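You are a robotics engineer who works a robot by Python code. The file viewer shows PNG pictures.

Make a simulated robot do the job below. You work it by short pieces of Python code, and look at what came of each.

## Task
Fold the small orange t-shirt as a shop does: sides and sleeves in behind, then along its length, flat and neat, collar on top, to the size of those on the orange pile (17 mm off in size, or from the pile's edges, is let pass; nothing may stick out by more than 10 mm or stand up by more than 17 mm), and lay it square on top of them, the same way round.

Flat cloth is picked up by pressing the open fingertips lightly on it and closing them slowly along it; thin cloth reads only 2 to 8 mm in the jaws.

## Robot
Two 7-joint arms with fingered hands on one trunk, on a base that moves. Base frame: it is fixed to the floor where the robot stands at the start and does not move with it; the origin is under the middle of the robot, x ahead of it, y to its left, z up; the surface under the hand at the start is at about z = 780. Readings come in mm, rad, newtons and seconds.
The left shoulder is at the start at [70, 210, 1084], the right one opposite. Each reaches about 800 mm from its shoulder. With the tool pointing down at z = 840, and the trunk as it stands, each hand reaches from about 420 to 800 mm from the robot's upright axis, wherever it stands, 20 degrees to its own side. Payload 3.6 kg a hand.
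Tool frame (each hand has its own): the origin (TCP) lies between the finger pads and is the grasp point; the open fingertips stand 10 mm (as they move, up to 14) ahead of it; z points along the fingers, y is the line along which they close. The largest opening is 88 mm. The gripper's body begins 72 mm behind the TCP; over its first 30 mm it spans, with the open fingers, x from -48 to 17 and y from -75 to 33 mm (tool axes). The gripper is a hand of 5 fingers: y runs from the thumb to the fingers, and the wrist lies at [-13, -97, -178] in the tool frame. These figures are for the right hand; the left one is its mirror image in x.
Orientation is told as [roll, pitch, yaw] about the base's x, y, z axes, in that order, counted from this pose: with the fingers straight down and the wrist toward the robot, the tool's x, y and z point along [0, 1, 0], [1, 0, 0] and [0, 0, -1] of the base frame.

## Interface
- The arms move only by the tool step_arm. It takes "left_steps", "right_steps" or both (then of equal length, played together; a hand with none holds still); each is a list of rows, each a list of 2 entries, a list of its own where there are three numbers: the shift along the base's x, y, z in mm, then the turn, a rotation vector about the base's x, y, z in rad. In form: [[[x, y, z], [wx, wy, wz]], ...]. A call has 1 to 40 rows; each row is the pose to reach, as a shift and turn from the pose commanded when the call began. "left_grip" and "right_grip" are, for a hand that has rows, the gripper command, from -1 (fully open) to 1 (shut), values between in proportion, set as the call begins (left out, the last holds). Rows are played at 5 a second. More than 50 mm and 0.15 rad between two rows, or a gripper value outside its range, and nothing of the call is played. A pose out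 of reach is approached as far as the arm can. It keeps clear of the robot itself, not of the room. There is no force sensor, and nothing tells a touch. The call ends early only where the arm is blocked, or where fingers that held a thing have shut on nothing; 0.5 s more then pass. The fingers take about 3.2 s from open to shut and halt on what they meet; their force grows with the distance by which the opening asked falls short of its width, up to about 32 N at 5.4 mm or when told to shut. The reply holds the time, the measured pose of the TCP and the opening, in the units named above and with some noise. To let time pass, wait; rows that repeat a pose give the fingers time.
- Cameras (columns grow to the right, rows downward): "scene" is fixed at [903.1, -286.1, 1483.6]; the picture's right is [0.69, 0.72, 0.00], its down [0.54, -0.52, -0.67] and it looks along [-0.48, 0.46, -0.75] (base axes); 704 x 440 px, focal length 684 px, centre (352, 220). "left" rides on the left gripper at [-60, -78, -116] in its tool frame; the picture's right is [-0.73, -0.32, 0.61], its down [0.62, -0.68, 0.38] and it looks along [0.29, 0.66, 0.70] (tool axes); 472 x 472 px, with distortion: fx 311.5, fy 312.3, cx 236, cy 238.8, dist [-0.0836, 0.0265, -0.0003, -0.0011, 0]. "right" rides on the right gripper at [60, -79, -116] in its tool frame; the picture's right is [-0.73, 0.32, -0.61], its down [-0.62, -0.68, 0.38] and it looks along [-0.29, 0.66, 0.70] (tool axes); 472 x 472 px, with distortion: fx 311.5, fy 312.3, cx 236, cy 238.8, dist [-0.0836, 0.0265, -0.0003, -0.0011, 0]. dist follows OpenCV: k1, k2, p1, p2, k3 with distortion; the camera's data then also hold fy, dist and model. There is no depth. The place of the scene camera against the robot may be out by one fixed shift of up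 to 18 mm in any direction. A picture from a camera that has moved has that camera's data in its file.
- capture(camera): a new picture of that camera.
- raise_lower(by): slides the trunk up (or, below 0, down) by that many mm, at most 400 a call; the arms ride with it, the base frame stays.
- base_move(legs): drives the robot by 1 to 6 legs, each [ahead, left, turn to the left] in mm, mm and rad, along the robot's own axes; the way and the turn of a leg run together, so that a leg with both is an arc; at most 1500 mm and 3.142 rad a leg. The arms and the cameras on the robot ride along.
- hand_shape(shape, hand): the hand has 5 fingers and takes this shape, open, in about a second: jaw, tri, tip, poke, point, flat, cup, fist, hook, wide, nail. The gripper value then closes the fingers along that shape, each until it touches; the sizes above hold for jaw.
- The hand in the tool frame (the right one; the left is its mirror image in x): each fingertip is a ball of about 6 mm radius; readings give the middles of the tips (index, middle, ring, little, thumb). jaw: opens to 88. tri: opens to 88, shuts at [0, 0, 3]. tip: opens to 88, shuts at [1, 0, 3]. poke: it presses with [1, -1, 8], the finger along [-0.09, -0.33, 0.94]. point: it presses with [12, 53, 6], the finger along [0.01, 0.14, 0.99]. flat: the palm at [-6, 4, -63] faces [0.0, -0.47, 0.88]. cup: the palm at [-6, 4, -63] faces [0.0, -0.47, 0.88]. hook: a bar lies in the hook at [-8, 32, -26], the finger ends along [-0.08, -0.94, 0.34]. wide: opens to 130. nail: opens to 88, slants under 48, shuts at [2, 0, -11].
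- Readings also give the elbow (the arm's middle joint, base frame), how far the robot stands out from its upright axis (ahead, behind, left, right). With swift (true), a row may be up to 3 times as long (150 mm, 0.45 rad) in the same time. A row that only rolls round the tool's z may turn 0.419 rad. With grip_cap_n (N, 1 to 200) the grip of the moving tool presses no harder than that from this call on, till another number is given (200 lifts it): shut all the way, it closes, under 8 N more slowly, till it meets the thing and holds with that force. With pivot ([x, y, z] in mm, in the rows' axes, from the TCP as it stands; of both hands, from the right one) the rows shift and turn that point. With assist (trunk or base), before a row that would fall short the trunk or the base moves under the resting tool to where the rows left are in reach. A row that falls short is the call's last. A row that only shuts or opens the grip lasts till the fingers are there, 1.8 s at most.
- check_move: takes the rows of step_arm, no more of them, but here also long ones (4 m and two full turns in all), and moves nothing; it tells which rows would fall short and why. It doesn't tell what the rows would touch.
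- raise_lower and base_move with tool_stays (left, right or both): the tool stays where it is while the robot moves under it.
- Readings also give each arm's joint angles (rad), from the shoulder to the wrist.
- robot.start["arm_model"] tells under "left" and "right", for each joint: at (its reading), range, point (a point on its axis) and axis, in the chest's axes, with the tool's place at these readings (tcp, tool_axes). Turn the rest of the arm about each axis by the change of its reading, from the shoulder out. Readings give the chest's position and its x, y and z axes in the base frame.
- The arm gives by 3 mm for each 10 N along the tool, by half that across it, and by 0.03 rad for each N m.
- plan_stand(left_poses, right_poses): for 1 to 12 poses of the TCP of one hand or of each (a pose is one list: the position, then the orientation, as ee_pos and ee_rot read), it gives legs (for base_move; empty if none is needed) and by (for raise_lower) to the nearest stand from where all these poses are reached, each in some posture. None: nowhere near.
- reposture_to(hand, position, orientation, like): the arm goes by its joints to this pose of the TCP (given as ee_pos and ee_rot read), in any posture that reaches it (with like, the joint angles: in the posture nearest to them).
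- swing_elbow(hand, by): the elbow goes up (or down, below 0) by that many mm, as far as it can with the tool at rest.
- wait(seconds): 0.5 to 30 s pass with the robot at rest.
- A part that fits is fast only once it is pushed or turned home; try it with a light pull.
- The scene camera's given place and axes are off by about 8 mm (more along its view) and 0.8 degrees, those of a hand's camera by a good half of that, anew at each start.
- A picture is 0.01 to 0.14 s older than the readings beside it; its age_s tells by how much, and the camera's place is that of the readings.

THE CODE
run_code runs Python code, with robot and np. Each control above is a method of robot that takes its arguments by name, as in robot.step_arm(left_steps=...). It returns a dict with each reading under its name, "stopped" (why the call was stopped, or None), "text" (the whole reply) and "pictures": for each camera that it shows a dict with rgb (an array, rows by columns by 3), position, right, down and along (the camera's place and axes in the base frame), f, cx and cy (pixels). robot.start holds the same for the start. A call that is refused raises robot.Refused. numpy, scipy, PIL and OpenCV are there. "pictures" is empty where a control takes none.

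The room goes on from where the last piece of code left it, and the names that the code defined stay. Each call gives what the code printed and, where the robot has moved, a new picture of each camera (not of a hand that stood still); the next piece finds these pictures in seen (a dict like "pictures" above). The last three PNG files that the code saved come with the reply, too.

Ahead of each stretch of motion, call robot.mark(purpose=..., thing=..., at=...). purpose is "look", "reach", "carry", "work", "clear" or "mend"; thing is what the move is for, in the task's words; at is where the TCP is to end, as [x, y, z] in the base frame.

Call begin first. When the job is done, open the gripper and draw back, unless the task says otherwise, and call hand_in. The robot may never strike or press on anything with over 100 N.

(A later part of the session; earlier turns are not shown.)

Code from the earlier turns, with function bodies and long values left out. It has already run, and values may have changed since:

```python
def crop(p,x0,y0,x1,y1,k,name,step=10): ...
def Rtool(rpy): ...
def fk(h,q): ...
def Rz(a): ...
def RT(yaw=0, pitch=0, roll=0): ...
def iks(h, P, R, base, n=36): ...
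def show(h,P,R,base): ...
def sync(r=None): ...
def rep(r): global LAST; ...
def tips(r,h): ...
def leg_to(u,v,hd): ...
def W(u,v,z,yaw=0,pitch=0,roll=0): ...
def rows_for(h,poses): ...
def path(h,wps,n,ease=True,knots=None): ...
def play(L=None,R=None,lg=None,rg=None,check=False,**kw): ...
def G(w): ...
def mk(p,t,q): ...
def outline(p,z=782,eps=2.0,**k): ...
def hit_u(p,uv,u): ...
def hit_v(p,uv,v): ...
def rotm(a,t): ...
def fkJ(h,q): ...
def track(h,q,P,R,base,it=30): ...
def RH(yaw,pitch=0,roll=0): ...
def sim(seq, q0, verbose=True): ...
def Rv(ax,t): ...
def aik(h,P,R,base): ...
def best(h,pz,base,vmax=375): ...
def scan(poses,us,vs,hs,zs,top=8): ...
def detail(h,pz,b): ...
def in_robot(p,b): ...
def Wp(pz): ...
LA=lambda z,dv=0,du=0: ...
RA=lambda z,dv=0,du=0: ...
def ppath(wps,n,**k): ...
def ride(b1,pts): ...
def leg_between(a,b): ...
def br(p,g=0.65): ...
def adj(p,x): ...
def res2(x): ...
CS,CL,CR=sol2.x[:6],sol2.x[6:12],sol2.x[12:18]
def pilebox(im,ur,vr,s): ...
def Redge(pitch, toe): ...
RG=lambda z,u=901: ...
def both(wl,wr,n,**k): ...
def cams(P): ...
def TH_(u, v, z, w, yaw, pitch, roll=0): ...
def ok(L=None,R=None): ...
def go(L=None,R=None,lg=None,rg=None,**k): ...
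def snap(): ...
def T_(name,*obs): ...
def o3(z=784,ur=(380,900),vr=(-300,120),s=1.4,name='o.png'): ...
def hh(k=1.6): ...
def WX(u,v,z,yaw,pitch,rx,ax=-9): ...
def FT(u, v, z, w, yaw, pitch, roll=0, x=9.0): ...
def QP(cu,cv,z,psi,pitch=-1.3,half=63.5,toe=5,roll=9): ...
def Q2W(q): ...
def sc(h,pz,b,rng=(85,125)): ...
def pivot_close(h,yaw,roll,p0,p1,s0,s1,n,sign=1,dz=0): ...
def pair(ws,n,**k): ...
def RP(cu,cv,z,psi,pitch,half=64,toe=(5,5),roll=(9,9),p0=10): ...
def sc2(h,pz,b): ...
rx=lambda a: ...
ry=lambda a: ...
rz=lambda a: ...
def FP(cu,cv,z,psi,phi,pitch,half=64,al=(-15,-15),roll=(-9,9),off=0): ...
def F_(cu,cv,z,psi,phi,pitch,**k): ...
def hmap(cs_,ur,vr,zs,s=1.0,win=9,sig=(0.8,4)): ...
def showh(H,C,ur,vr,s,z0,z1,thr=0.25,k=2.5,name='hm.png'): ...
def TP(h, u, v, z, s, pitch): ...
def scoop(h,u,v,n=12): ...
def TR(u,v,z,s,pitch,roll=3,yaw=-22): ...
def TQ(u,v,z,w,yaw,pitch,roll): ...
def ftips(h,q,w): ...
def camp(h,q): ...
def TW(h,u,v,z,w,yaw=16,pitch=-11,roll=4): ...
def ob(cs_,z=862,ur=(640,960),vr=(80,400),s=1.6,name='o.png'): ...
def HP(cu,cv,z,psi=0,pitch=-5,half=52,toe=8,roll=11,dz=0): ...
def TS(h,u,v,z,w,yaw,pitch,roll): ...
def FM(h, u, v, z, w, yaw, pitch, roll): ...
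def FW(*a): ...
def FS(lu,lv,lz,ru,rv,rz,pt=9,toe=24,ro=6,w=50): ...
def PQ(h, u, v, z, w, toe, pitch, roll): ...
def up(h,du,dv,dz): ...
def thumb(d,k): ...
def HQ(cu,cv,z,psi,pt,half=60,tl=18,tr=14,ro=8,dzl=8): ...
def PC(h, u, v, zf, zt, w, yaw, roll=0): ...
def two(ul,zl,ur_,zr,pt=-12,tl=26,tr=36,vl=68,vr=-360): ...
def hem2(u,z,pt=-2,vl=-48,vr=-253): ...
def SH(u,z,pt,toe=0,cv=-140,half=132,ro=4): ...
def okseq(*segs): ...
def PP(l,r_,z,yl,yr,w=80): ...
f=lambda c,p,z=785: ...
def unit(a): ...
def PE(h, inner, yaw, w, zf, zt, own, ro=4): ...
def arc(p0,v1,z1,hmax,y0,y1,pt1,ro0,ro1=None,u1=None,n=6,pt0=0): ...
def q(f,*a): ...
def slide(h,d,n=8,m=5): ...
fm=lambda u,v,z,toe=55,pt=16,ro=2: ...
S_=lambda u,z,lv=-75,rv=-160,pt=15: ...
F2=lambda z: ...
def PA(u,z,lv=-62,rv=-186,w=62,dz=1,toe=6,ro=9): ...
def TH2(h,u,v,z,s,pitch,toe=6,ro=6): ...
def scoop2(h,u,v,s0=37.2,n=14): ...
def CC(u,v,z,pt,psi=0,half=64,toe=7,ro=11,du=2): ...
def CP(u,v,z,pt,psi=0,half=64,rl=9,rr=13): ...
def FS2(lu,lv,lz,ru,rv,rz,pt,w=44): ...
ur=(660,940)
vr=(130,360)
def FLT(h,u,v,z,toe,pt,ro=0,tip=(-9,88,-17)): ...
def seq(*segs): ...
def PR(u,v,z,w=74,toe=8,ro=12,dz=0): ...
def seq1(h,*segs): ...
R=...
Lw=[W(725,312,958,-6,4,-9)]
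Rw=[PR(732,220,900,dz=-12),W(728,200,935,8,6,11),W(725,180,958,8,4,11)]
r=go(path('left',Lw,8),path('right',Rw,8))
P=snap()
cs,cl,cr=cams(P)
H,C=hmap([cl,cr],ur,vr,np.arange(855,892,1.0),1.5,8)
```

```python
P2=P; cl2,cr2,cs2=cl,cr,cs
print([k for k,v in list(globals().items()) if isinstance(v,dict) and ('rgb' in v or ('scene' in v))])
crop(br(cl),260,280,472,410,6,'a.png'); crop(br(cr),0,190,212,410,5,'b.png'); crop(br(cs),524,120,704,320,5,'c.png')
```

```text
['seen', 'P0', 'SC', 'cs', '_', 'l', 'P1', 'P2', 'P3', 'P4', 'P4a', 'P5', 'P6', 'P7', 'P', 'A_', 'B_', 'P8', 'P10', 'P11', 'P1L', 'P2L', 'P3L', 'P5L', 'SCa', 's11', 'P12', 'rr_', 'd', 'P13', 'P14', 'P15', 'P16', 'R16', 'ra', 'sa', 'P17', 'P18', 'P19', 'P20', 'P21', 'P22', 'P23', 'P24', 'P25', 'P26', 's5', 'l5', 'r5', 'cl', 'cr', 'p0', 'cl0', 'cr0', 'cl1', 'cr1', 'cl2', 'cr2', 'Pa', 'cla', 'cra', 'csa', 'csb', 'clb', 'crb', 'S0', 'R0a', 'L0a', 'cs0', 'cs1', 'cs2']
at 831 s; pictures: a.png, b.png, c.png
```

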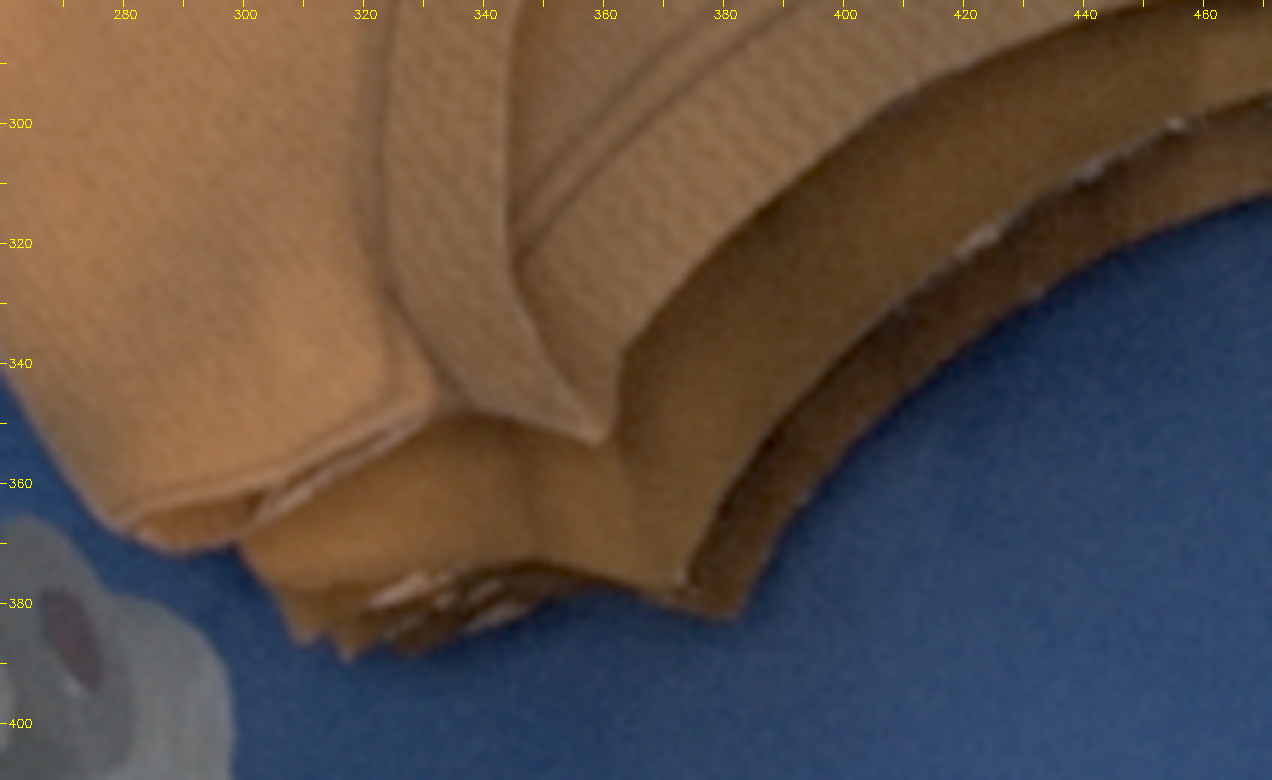

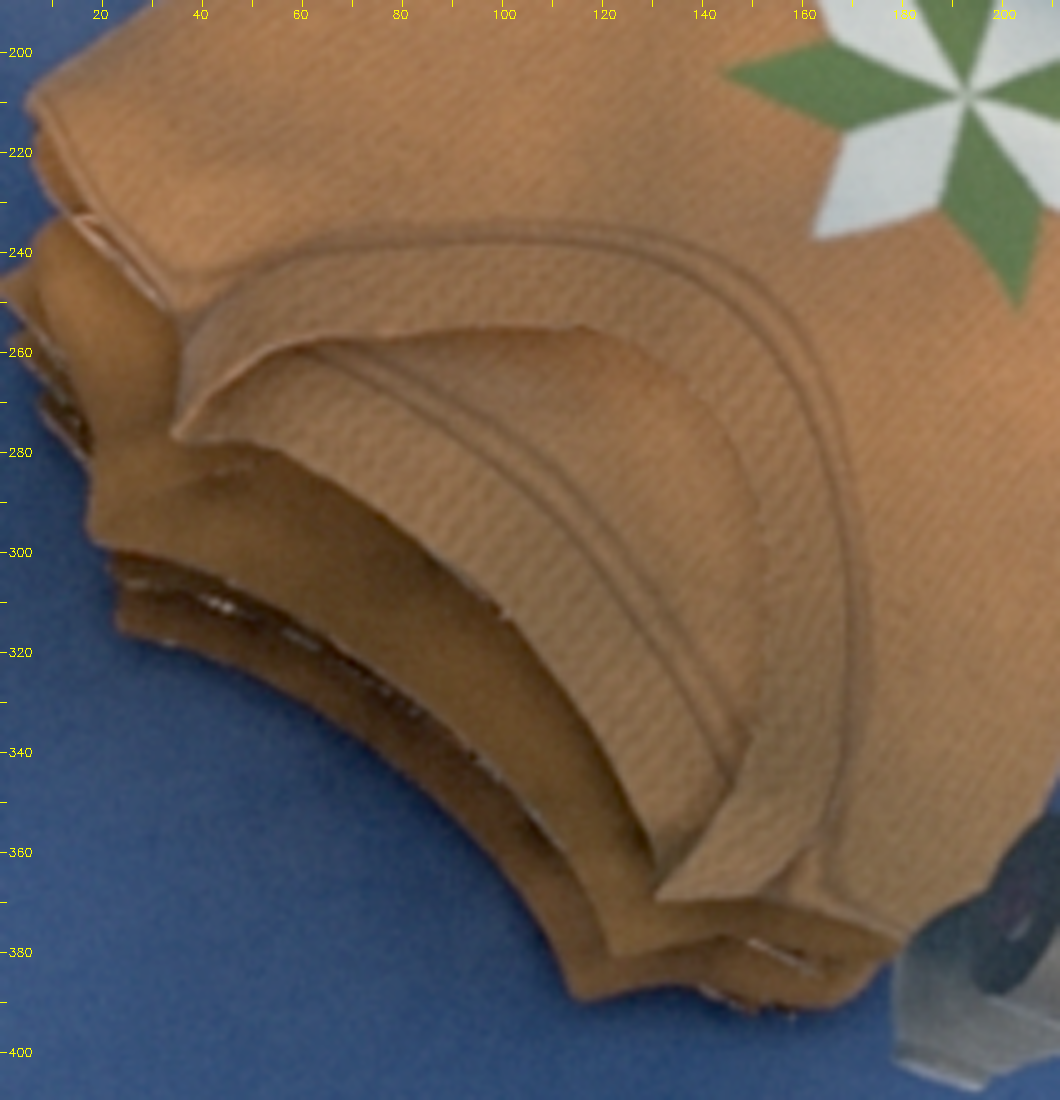

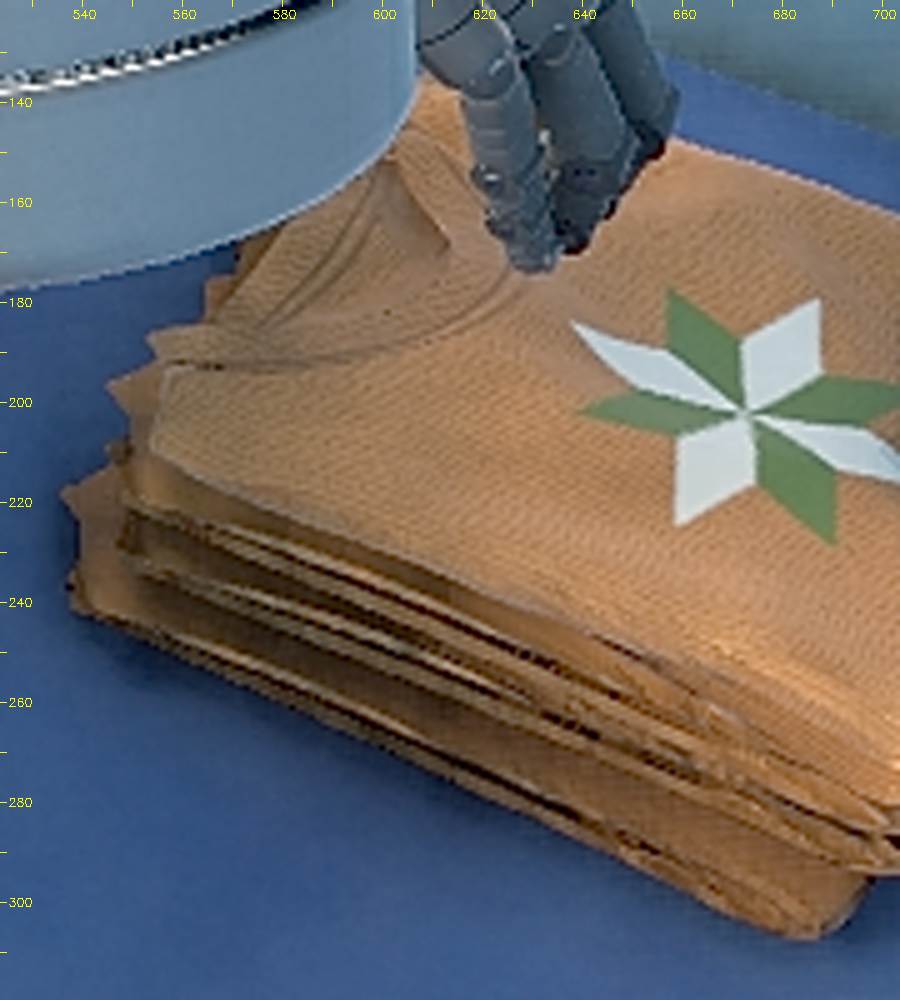

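```python
T_('my L tip',(cl,(359,353)),(cr,(34,276.5)))
T_('pile top L tip',(cl,(373,377)),(cr,(17.5,297.5)))
T_('pile bottom L tip',(cl,(382,382.5)),(cr,(23,316)))
T_('my L shoulder',(cl,(278.5,367)),(cr,(5.5,210)))
T_('pile L shoulder',(cl,(306,376)),(cr,(7,241)))
T_('my R tip',(cr,(131,369)),(cs,(553,187)))
T_('pile R tip',(cr,(122,380.5)),(cs,(544.5,196.5)))
T_('my R shoulder',(cr,(181,377)),(cs,(553.5,209)))
T_('star',(cl,(304.5,189)),(cr,(193,209)),(cs,(672.5,202.5)))
T_('star lr',(cl,(304.5,189)),(cr,(193,209)))
T_('star near',(cl,(336,220.5)),(cr,(162,237.5)),(cs,(637.5,183.5)))
T_('star near right',(cl,(357.5,181.5)),(cr,(203,252.5)),(cs,(639,202.5)))
T_('star right',(cl,(350,153.5)),(cr,(232.5,243.5)),(cs,(658.5,224.5)))
# height map from scene + hand cameras (other baselines)
H,C=hmap([cl,cr,cs],ur,vr,np.arange(855,892,1.0),1.5,8); showh(H,C,ur,vr,1.5,845,885,thr=0.15)
```

```text
my L tip [696.6 286.4 859.7] [[-0.5, -0.8], [-0.7, 0.6]]
pile top L tip [682.7 289.6 838.9] [[-0.5, -0.9], [-0.8, 0.6]]
pile bottom L tip [680.3 288.7 796.2] [[-0.4, -0.7], [-0.6, 0.5]]
my L shoulder [719.9 337.9 859.6] [[-0.1, -0.3], [-0.3, 0.2]]
pile L shoulder [709.3 329.4 835.9] [[-0.2, -0.4], [-0.4, 0.3]]
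my R tip [690.  194.1 851.2] [[-0.2, 0.5], [0.3, 0.0]]
pile R tip [683.3 193.2 830.4] [[-0.2, 0.5], [0.3, 0.0]]
my R shoulder [706.  160.2 849.5] [[-0.4, 1.3], [0.8, 0.0]]
star [825.7 237.3 864.5] [[-0.9, 0.1], [0.4, 0.6], [-0.2, -0.1]]
star lr [822.6 237.5 868.4] [[-0.2, -0.3], [-0.2, 0.3]]
star near [778.9 239.  870.1] [[-1.3, -0.0], [0.5, 0.4], [-0.6, -0.0]]
star near right [791.6 205.7 872.1] [[-0.0, 0.4], [0.5, -0.3], [-0.2, -0.0]]
star right [822.5 189.3 866.3] [[-0.8, 0.2], [0.5, 0.3], [-0.3, -0.0]]
at 831 s; pictures: hm.png
```

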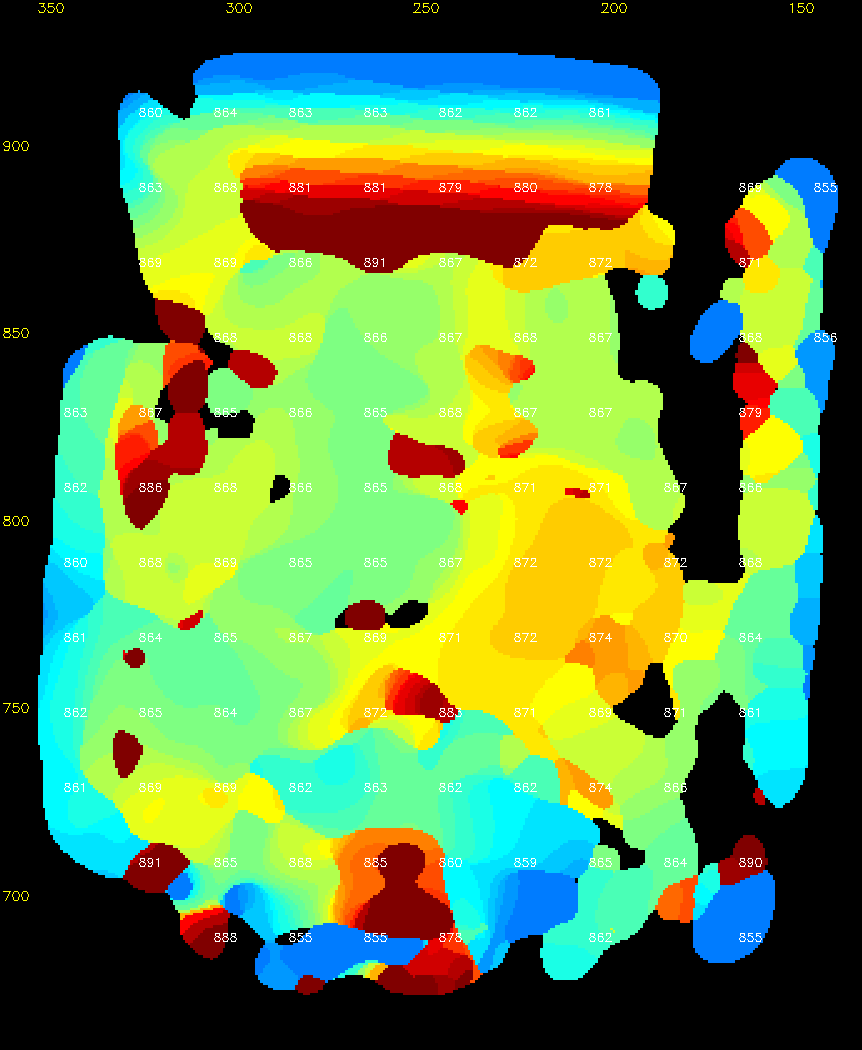

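```python
mk('work','small orange t-shirt',(735,216,868))
R=seq1('right',([PR(735,215,920,dz=-14),PR(738,222,900,dz=-15)],5),([PR(738,222,873.5,dz=-15)],4),([PR(736,215,873.5,dz=-15)],4),(None,2))
r=go(None,R); print(np.round(tips(r,'right'),1))
P=snap(); cs,cl,cr=cams(P); hh(); ob([cs,cl,cr],z=866)
```

```text
t 834.3 stopped None
left uvz [725.2 312.6 957.9] rpy [-8.9  3.9 -5.9] open 74.1 elbow [ 352.  381. 1161.] q [1.623, 0.897, -1.689, 1.559, 1.705, -0.904, 0.094]
right uvz [737.3 215.5 870.9] rpy [12.   9.2  8.4] open 75.1 elbow [ 718. -122. 1147.] q [1.581, 0.0, -1.902, 1.361, 1.098, -1.176, 1.965]
base [ 300.7 -133. ] 27.58 chest z 1153.4 out [650.0, 270.0, 500.0, 270.0]
  err left [ 0.2  0.6 -0.1] tips [[-4.9, 44.0, 3.0], [8.5, 43.0, 4.5], [23.3, 43.1, 1.4], [35.8, 41.7, -12.6], [-0.2, -43.0, 3.3]]
  err right [0.8 1.  2.3] tips [[4.9, 42.5, 3.2], [-9.8, 43.4, 2.8], [-22.9, 44.0, 0.1], [-36.1, 42.7, -13.3], [0.2, -43.7, 3.4]]
[[777.7 226.9 862. ]
 [780.3 212.7 859.2]
 [782.8 199.6 859.1]
 [785.5 184.1 869.5]
 [694.  210.  874.7]]
at 834 s; pictures: scene, right, h.png, o.png
```

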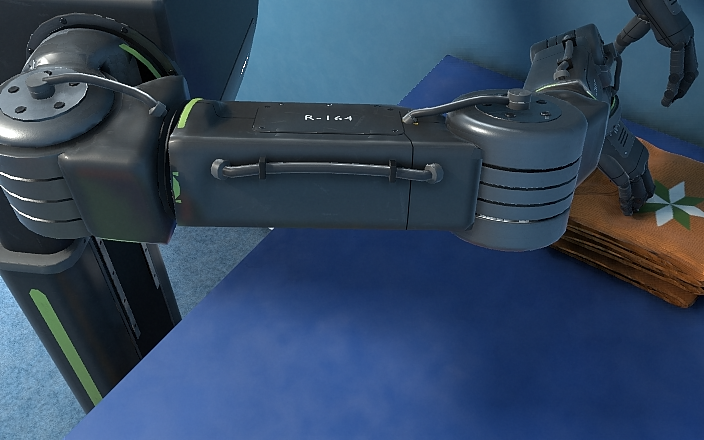

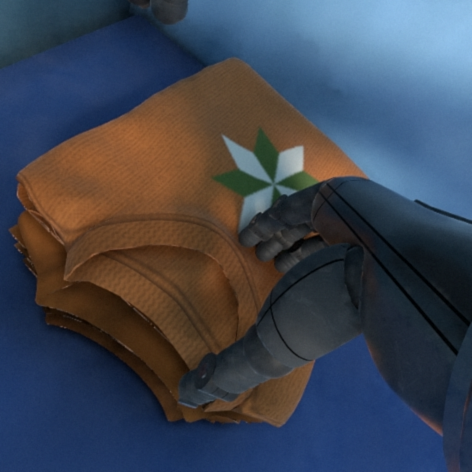

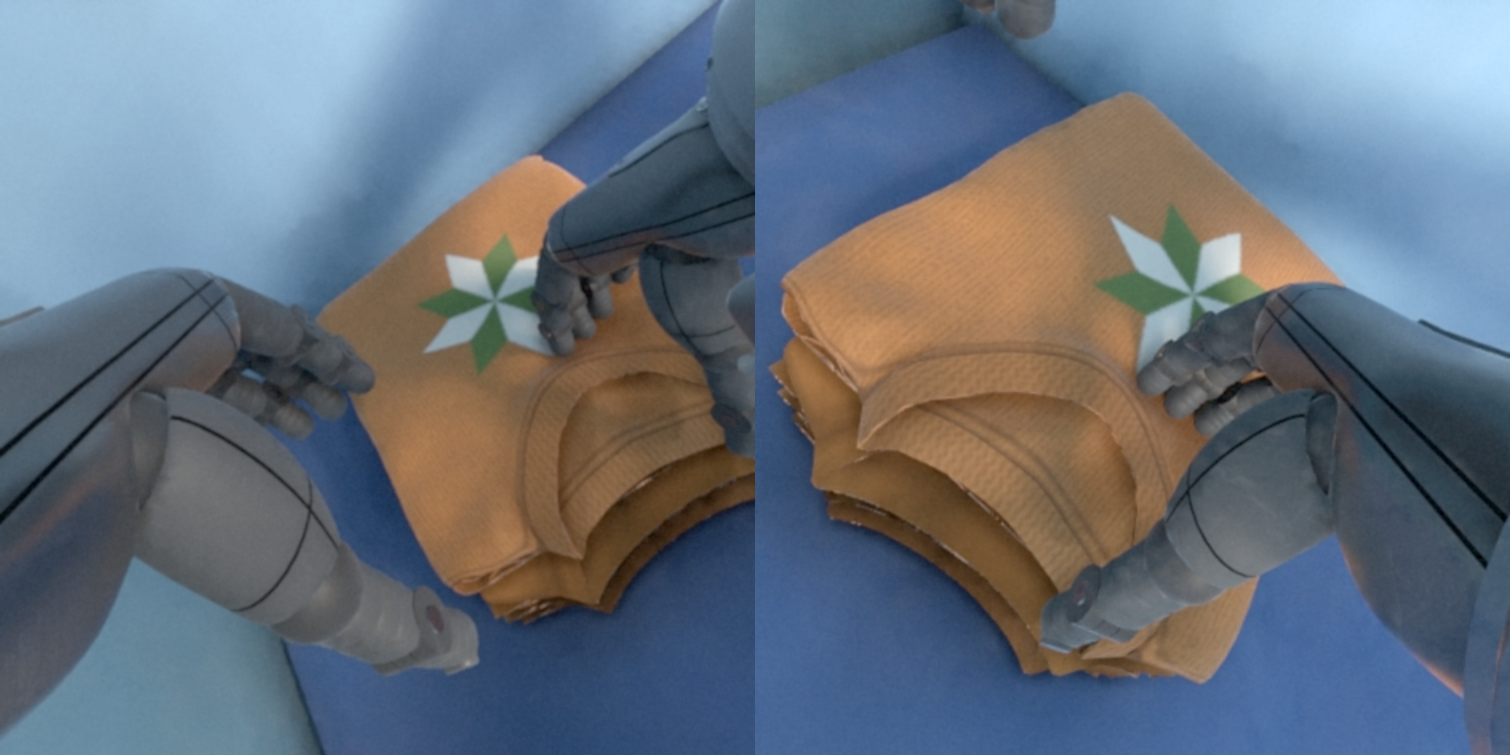

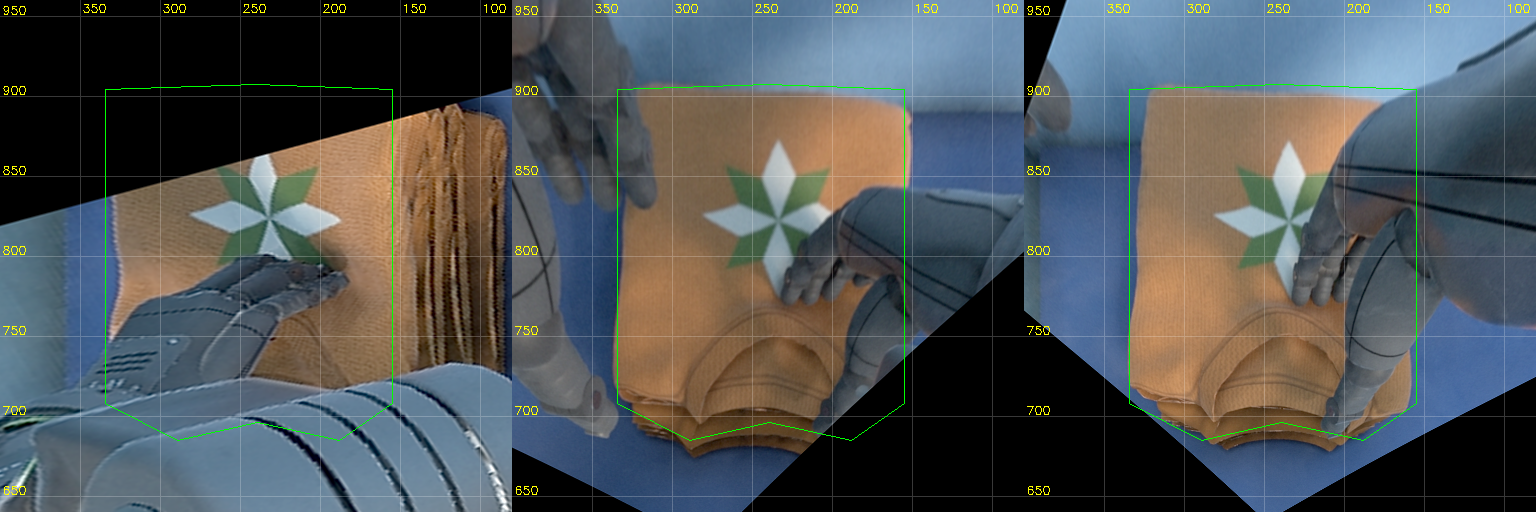

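```python
Rw=[PR(736,215,903,dz=-15),W(730,198,936,8,6,11),W(725,180,958,8,4,11)]
mk('clear','small orange t-shirt',(725,180,958))
r=go(None,path('right',Rw,8))
P=snap(); cs,cl,cr=cams(P); hh(); ob([cs,cl,cr],z=866)
H,C=hmap([cl,cr],ur,vr,np.arange(855,892,1.0),1.5,8); showh(H,C,ur,vr,1.5,845,885)
```

```text
t 836.4 stopped None
left uvz [725.3 312.5 958. ] rpy [-8.9  3.9 -5.9] open 74.1 elbow [ 351.  381. 1162.] q [1.623, 0.897, -1.689, 1.559, 1.705, -0.904, 0.093]
right uvz [725.  179.9 958.2] rpy [11.1  4.3  8. ] open 74.8 elbow [ 719. -147. 1235.] q [1.874, 0.075, -1.955, 1.651, 1.225, -1.243, 2.098]
base [ 300.6 -133.1] 27.58 chest z 1153.5 out [650.0, 270.0, 500.0, 280.0]
  err left [0.3 0.5 0. ] tips [[-4.9, 44.0, 3.0], [8.5, 43.0, 4.5], [23.3, 43.1, 1.4], [35.8, 41.7, -12.6], [-0.2, -43.0, 3.3]]
  err right [-0.  -0.1  0.2] tips [[4.9, 42.5, 3.2], [-8.8, 42.6, 3.3], [-22.8, 42.7, 0.3], [-36.1, 42.7, -13.3], [0.2, -43.7, 3.4]]
at 836 s; pictures: scene, right, h.png, o.png, hm.png
```

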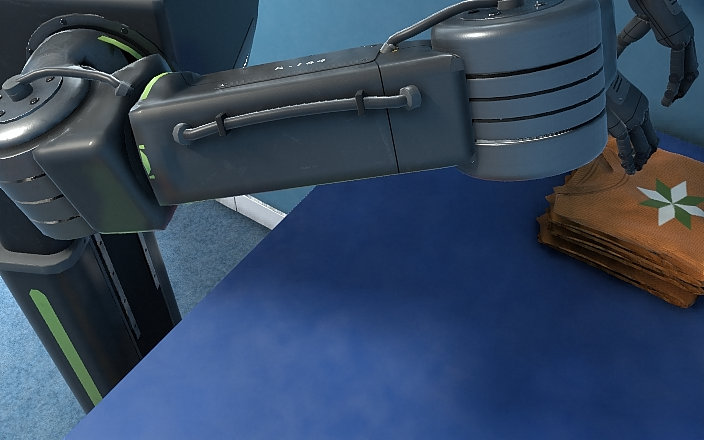

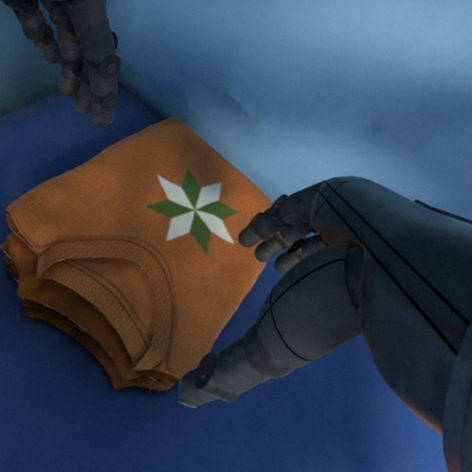

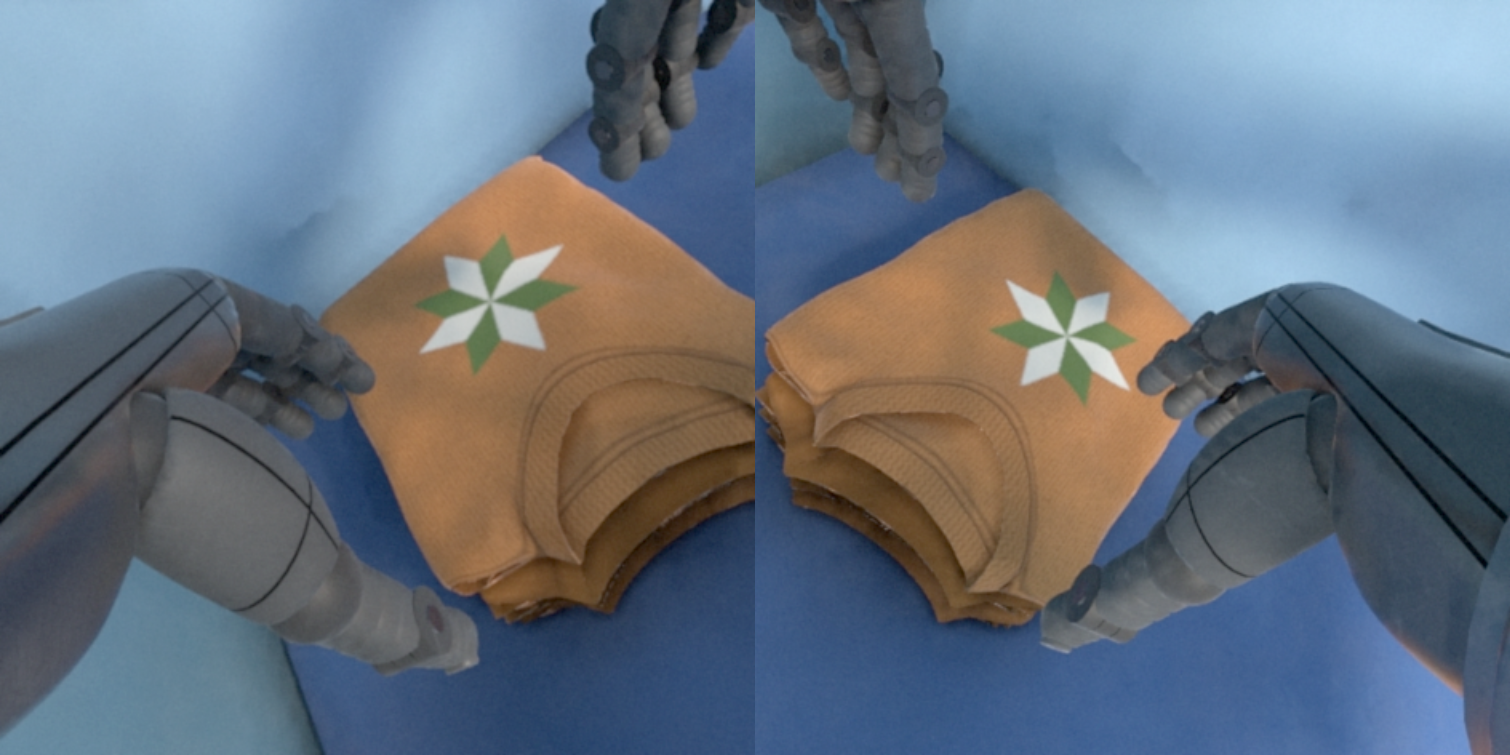

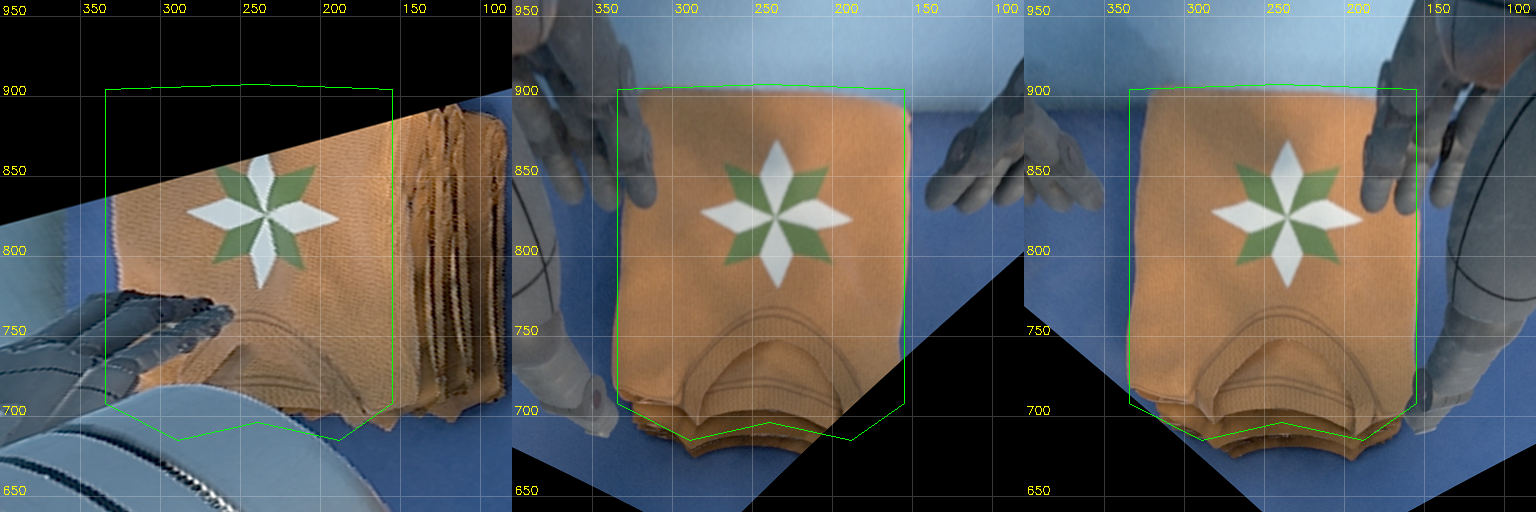

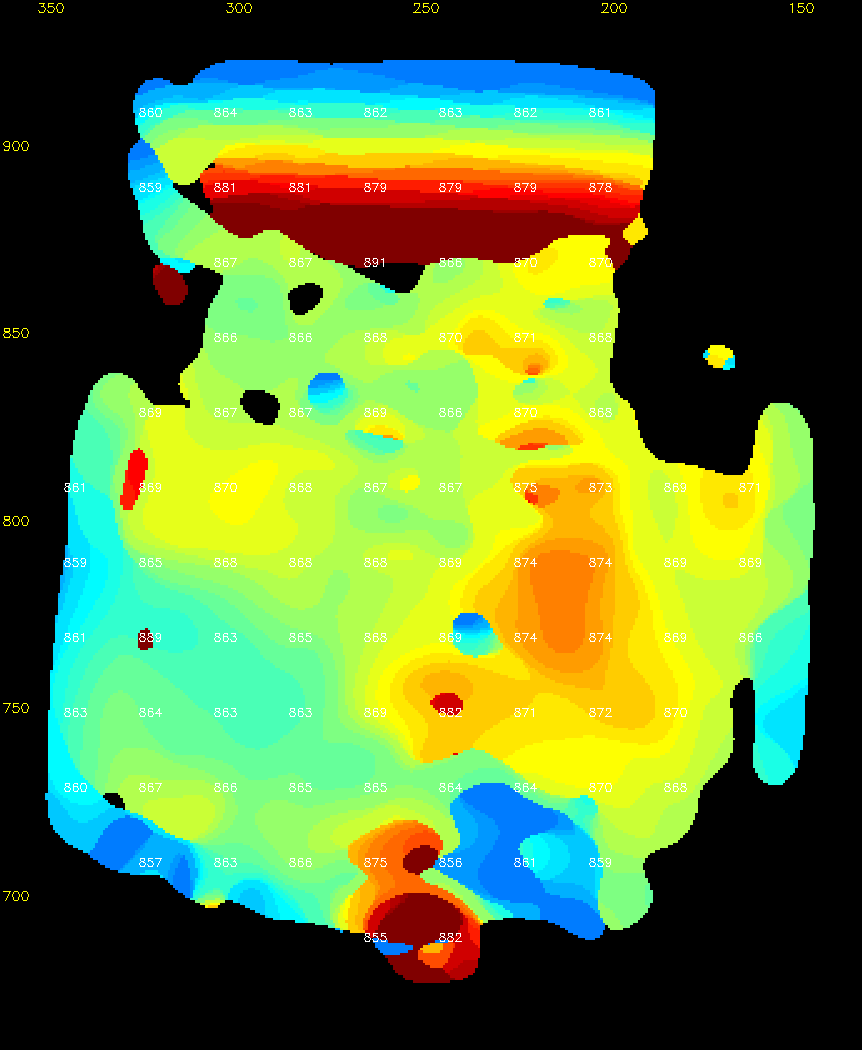

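```python
P3=P; cl3,cr3,cs3=cl,cr,cs
Lw=[W(615,285,985,-4,5,-6)]; Rw=[W(615,150,985,8,6,8)]
L=path('left',Lw,9); R=path('right',Rw,9)
print(ok(L,R))
mk('clear','small orange t-shirt',(615,218,985))
r=go(L,R,-1,-1)
P=snap(); cs,cl,cr=cams(P); hh(); ob([cs,cl,cr],z=866)
H,C=hmap([cl,cr,cl3,cr3],ur,vr,np.arange(850,892,1.0),1.5,8); showh(H,C,ur,vr,1.5,845,885,thr=0.15)
```

```text
True
t 838.6 stopped None
left uvz [615.5 285.8 984.5] rpy [-6.1  4.8 -4.1] open 83.1 elbow [ 251.  394. 1173.] q [1.766, 1.223, -1.742, 2.059, 1.553, -0.984, 0.346]
right uvz [614.6 150.3 984.9] rpy [7.9 5.9 8.1] open 78.5 elbow [ 687. -127. 1282.] q [2.037, -0.028, -1.887, 1.895, 1.407, -1.367, 2.328]
base [ 300.6 -133.1] 27.58 chest z 1152.0 out [540.0, 270.0, 560.0, 270.0]
  err left [ 0.5  0.8 -0.5] tips [[-5.5, 49.7, 2.0], [8.2, 50.1, 3.2], [22.8, 49.2, 0.2], [35.1, 47.8, -15.8], [-0.6, -50.0, 1.0]]
  err right [-0.4  0.3 -0.1] tips [[4.9, 49.3, 1.5], [-8.8, 49.6, 3.3], [-22.8, 49.7, 0.6], [-36.6, 47.5, -16.0], [1.0, -50.4, 0.2]]
at 839 s; pictures: scene, right, left, h.png, o.png, hm.png
```

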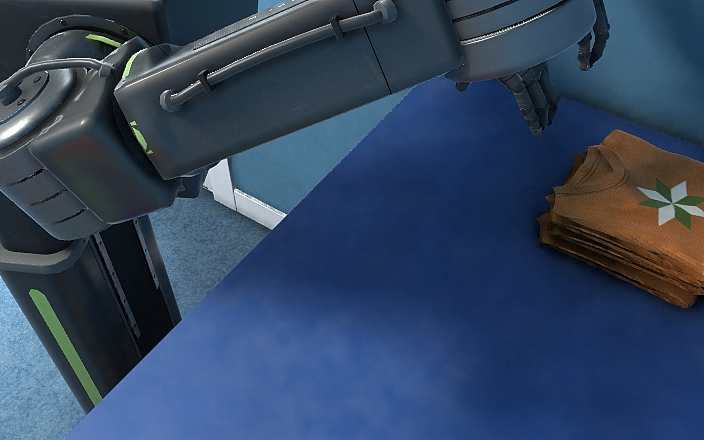

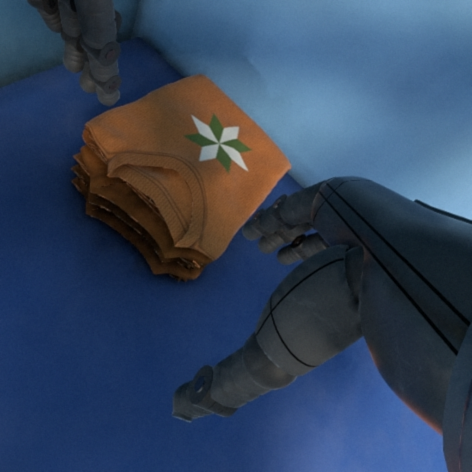

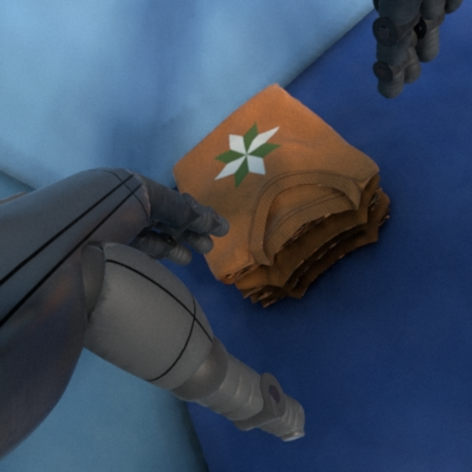

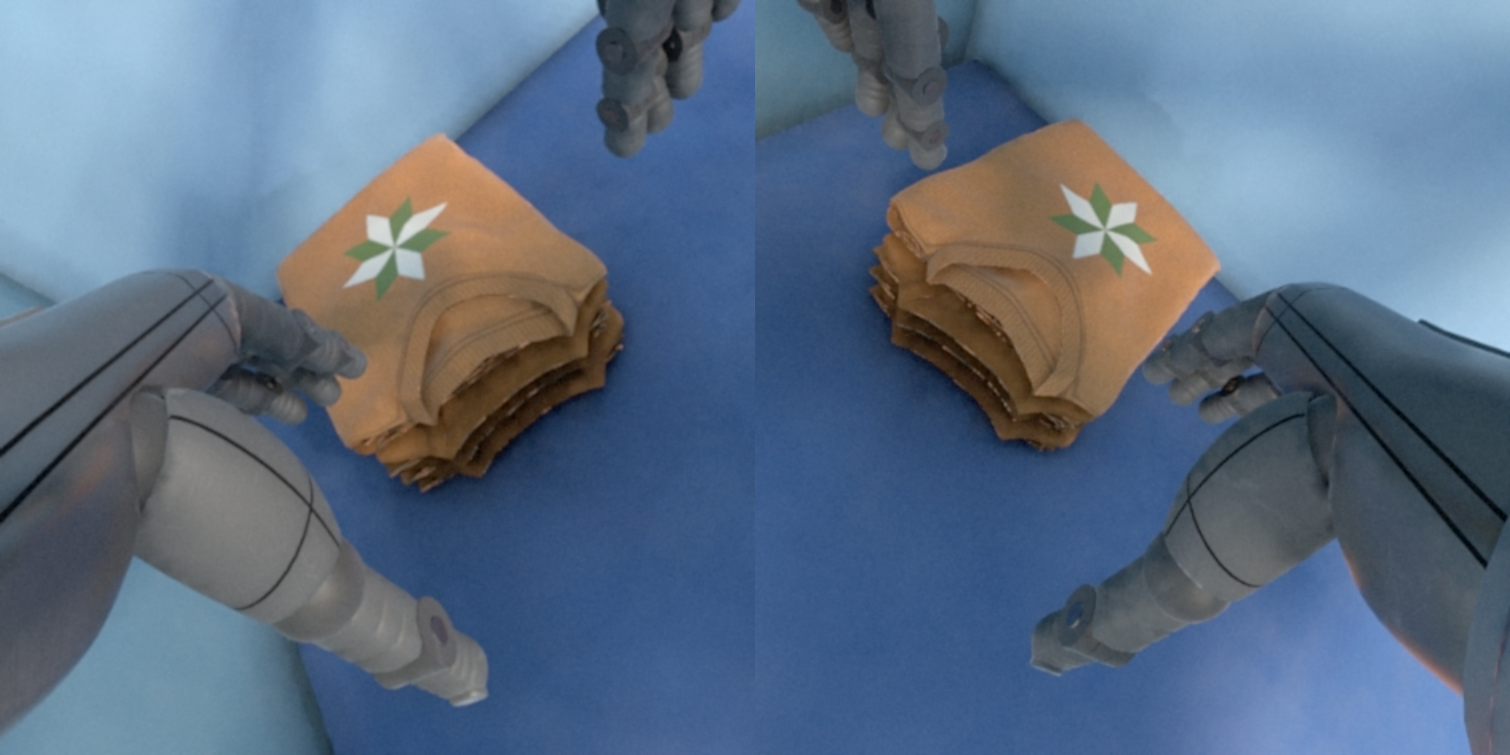

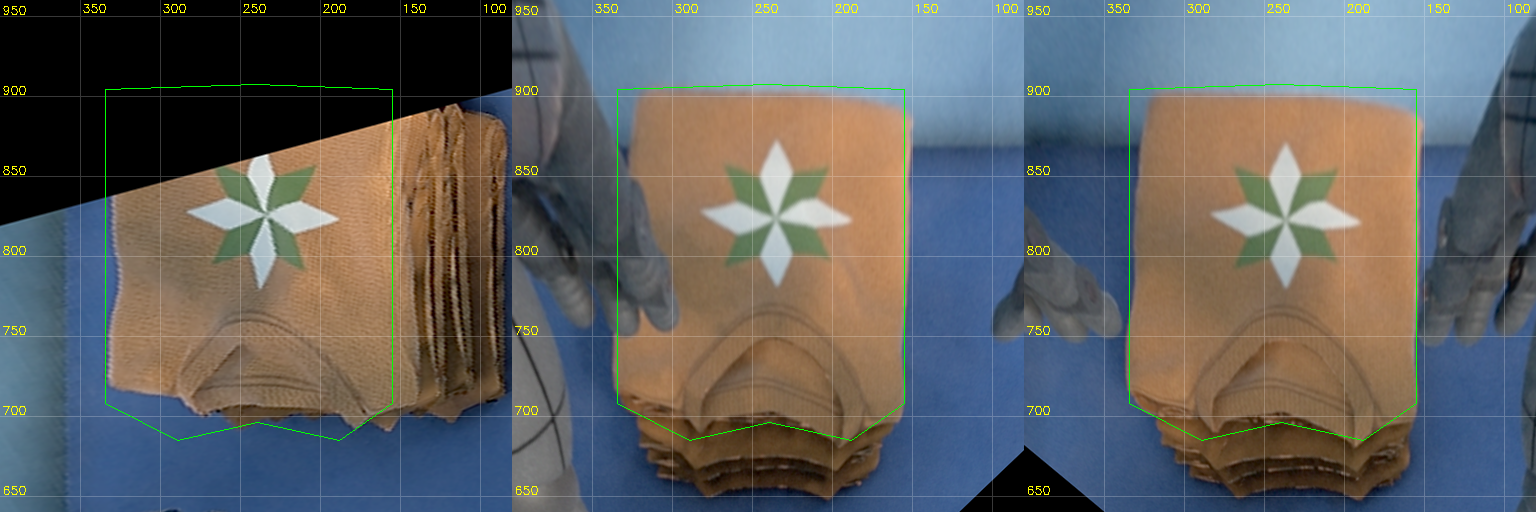

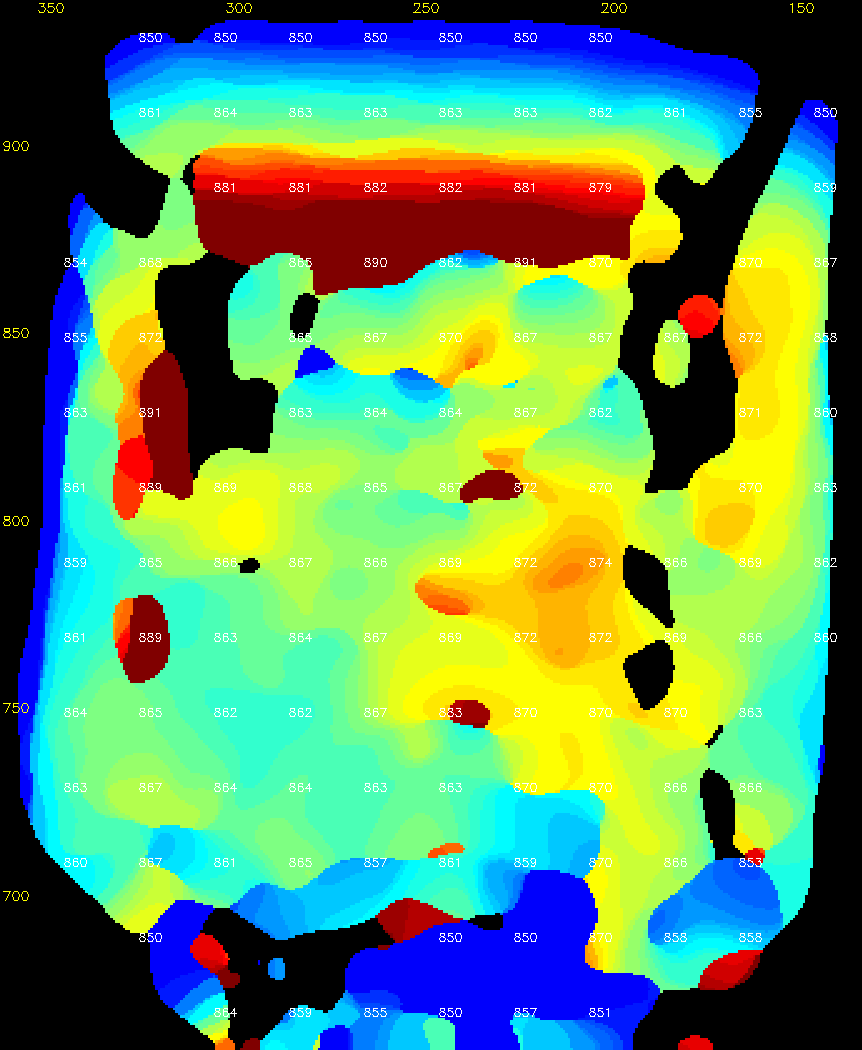

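```python
def avg(name,n=4):
    ps=[robot.capture(camera=name)['pictures'][name] for _ in range(n)]
    p=dict(ps[-1]); p['rgb']=np.mean([x['rgb'].astype(np.float32) for x in ps],0).astype(np.uint8); return p
cl=adj(avg('left'),CL); cr=adj(avg('right'),CR); cs=adj(avg('scene'),CS)
crop(br(cl),165,75,400,315,5,'a.png'); crop(br(cr),60,65,300,290,5,'b.png'); crop(br(cs),524,115,704,320,5,'c.png')
```

```text
at 841 s; pictures: a.png, b.png, c.png
```

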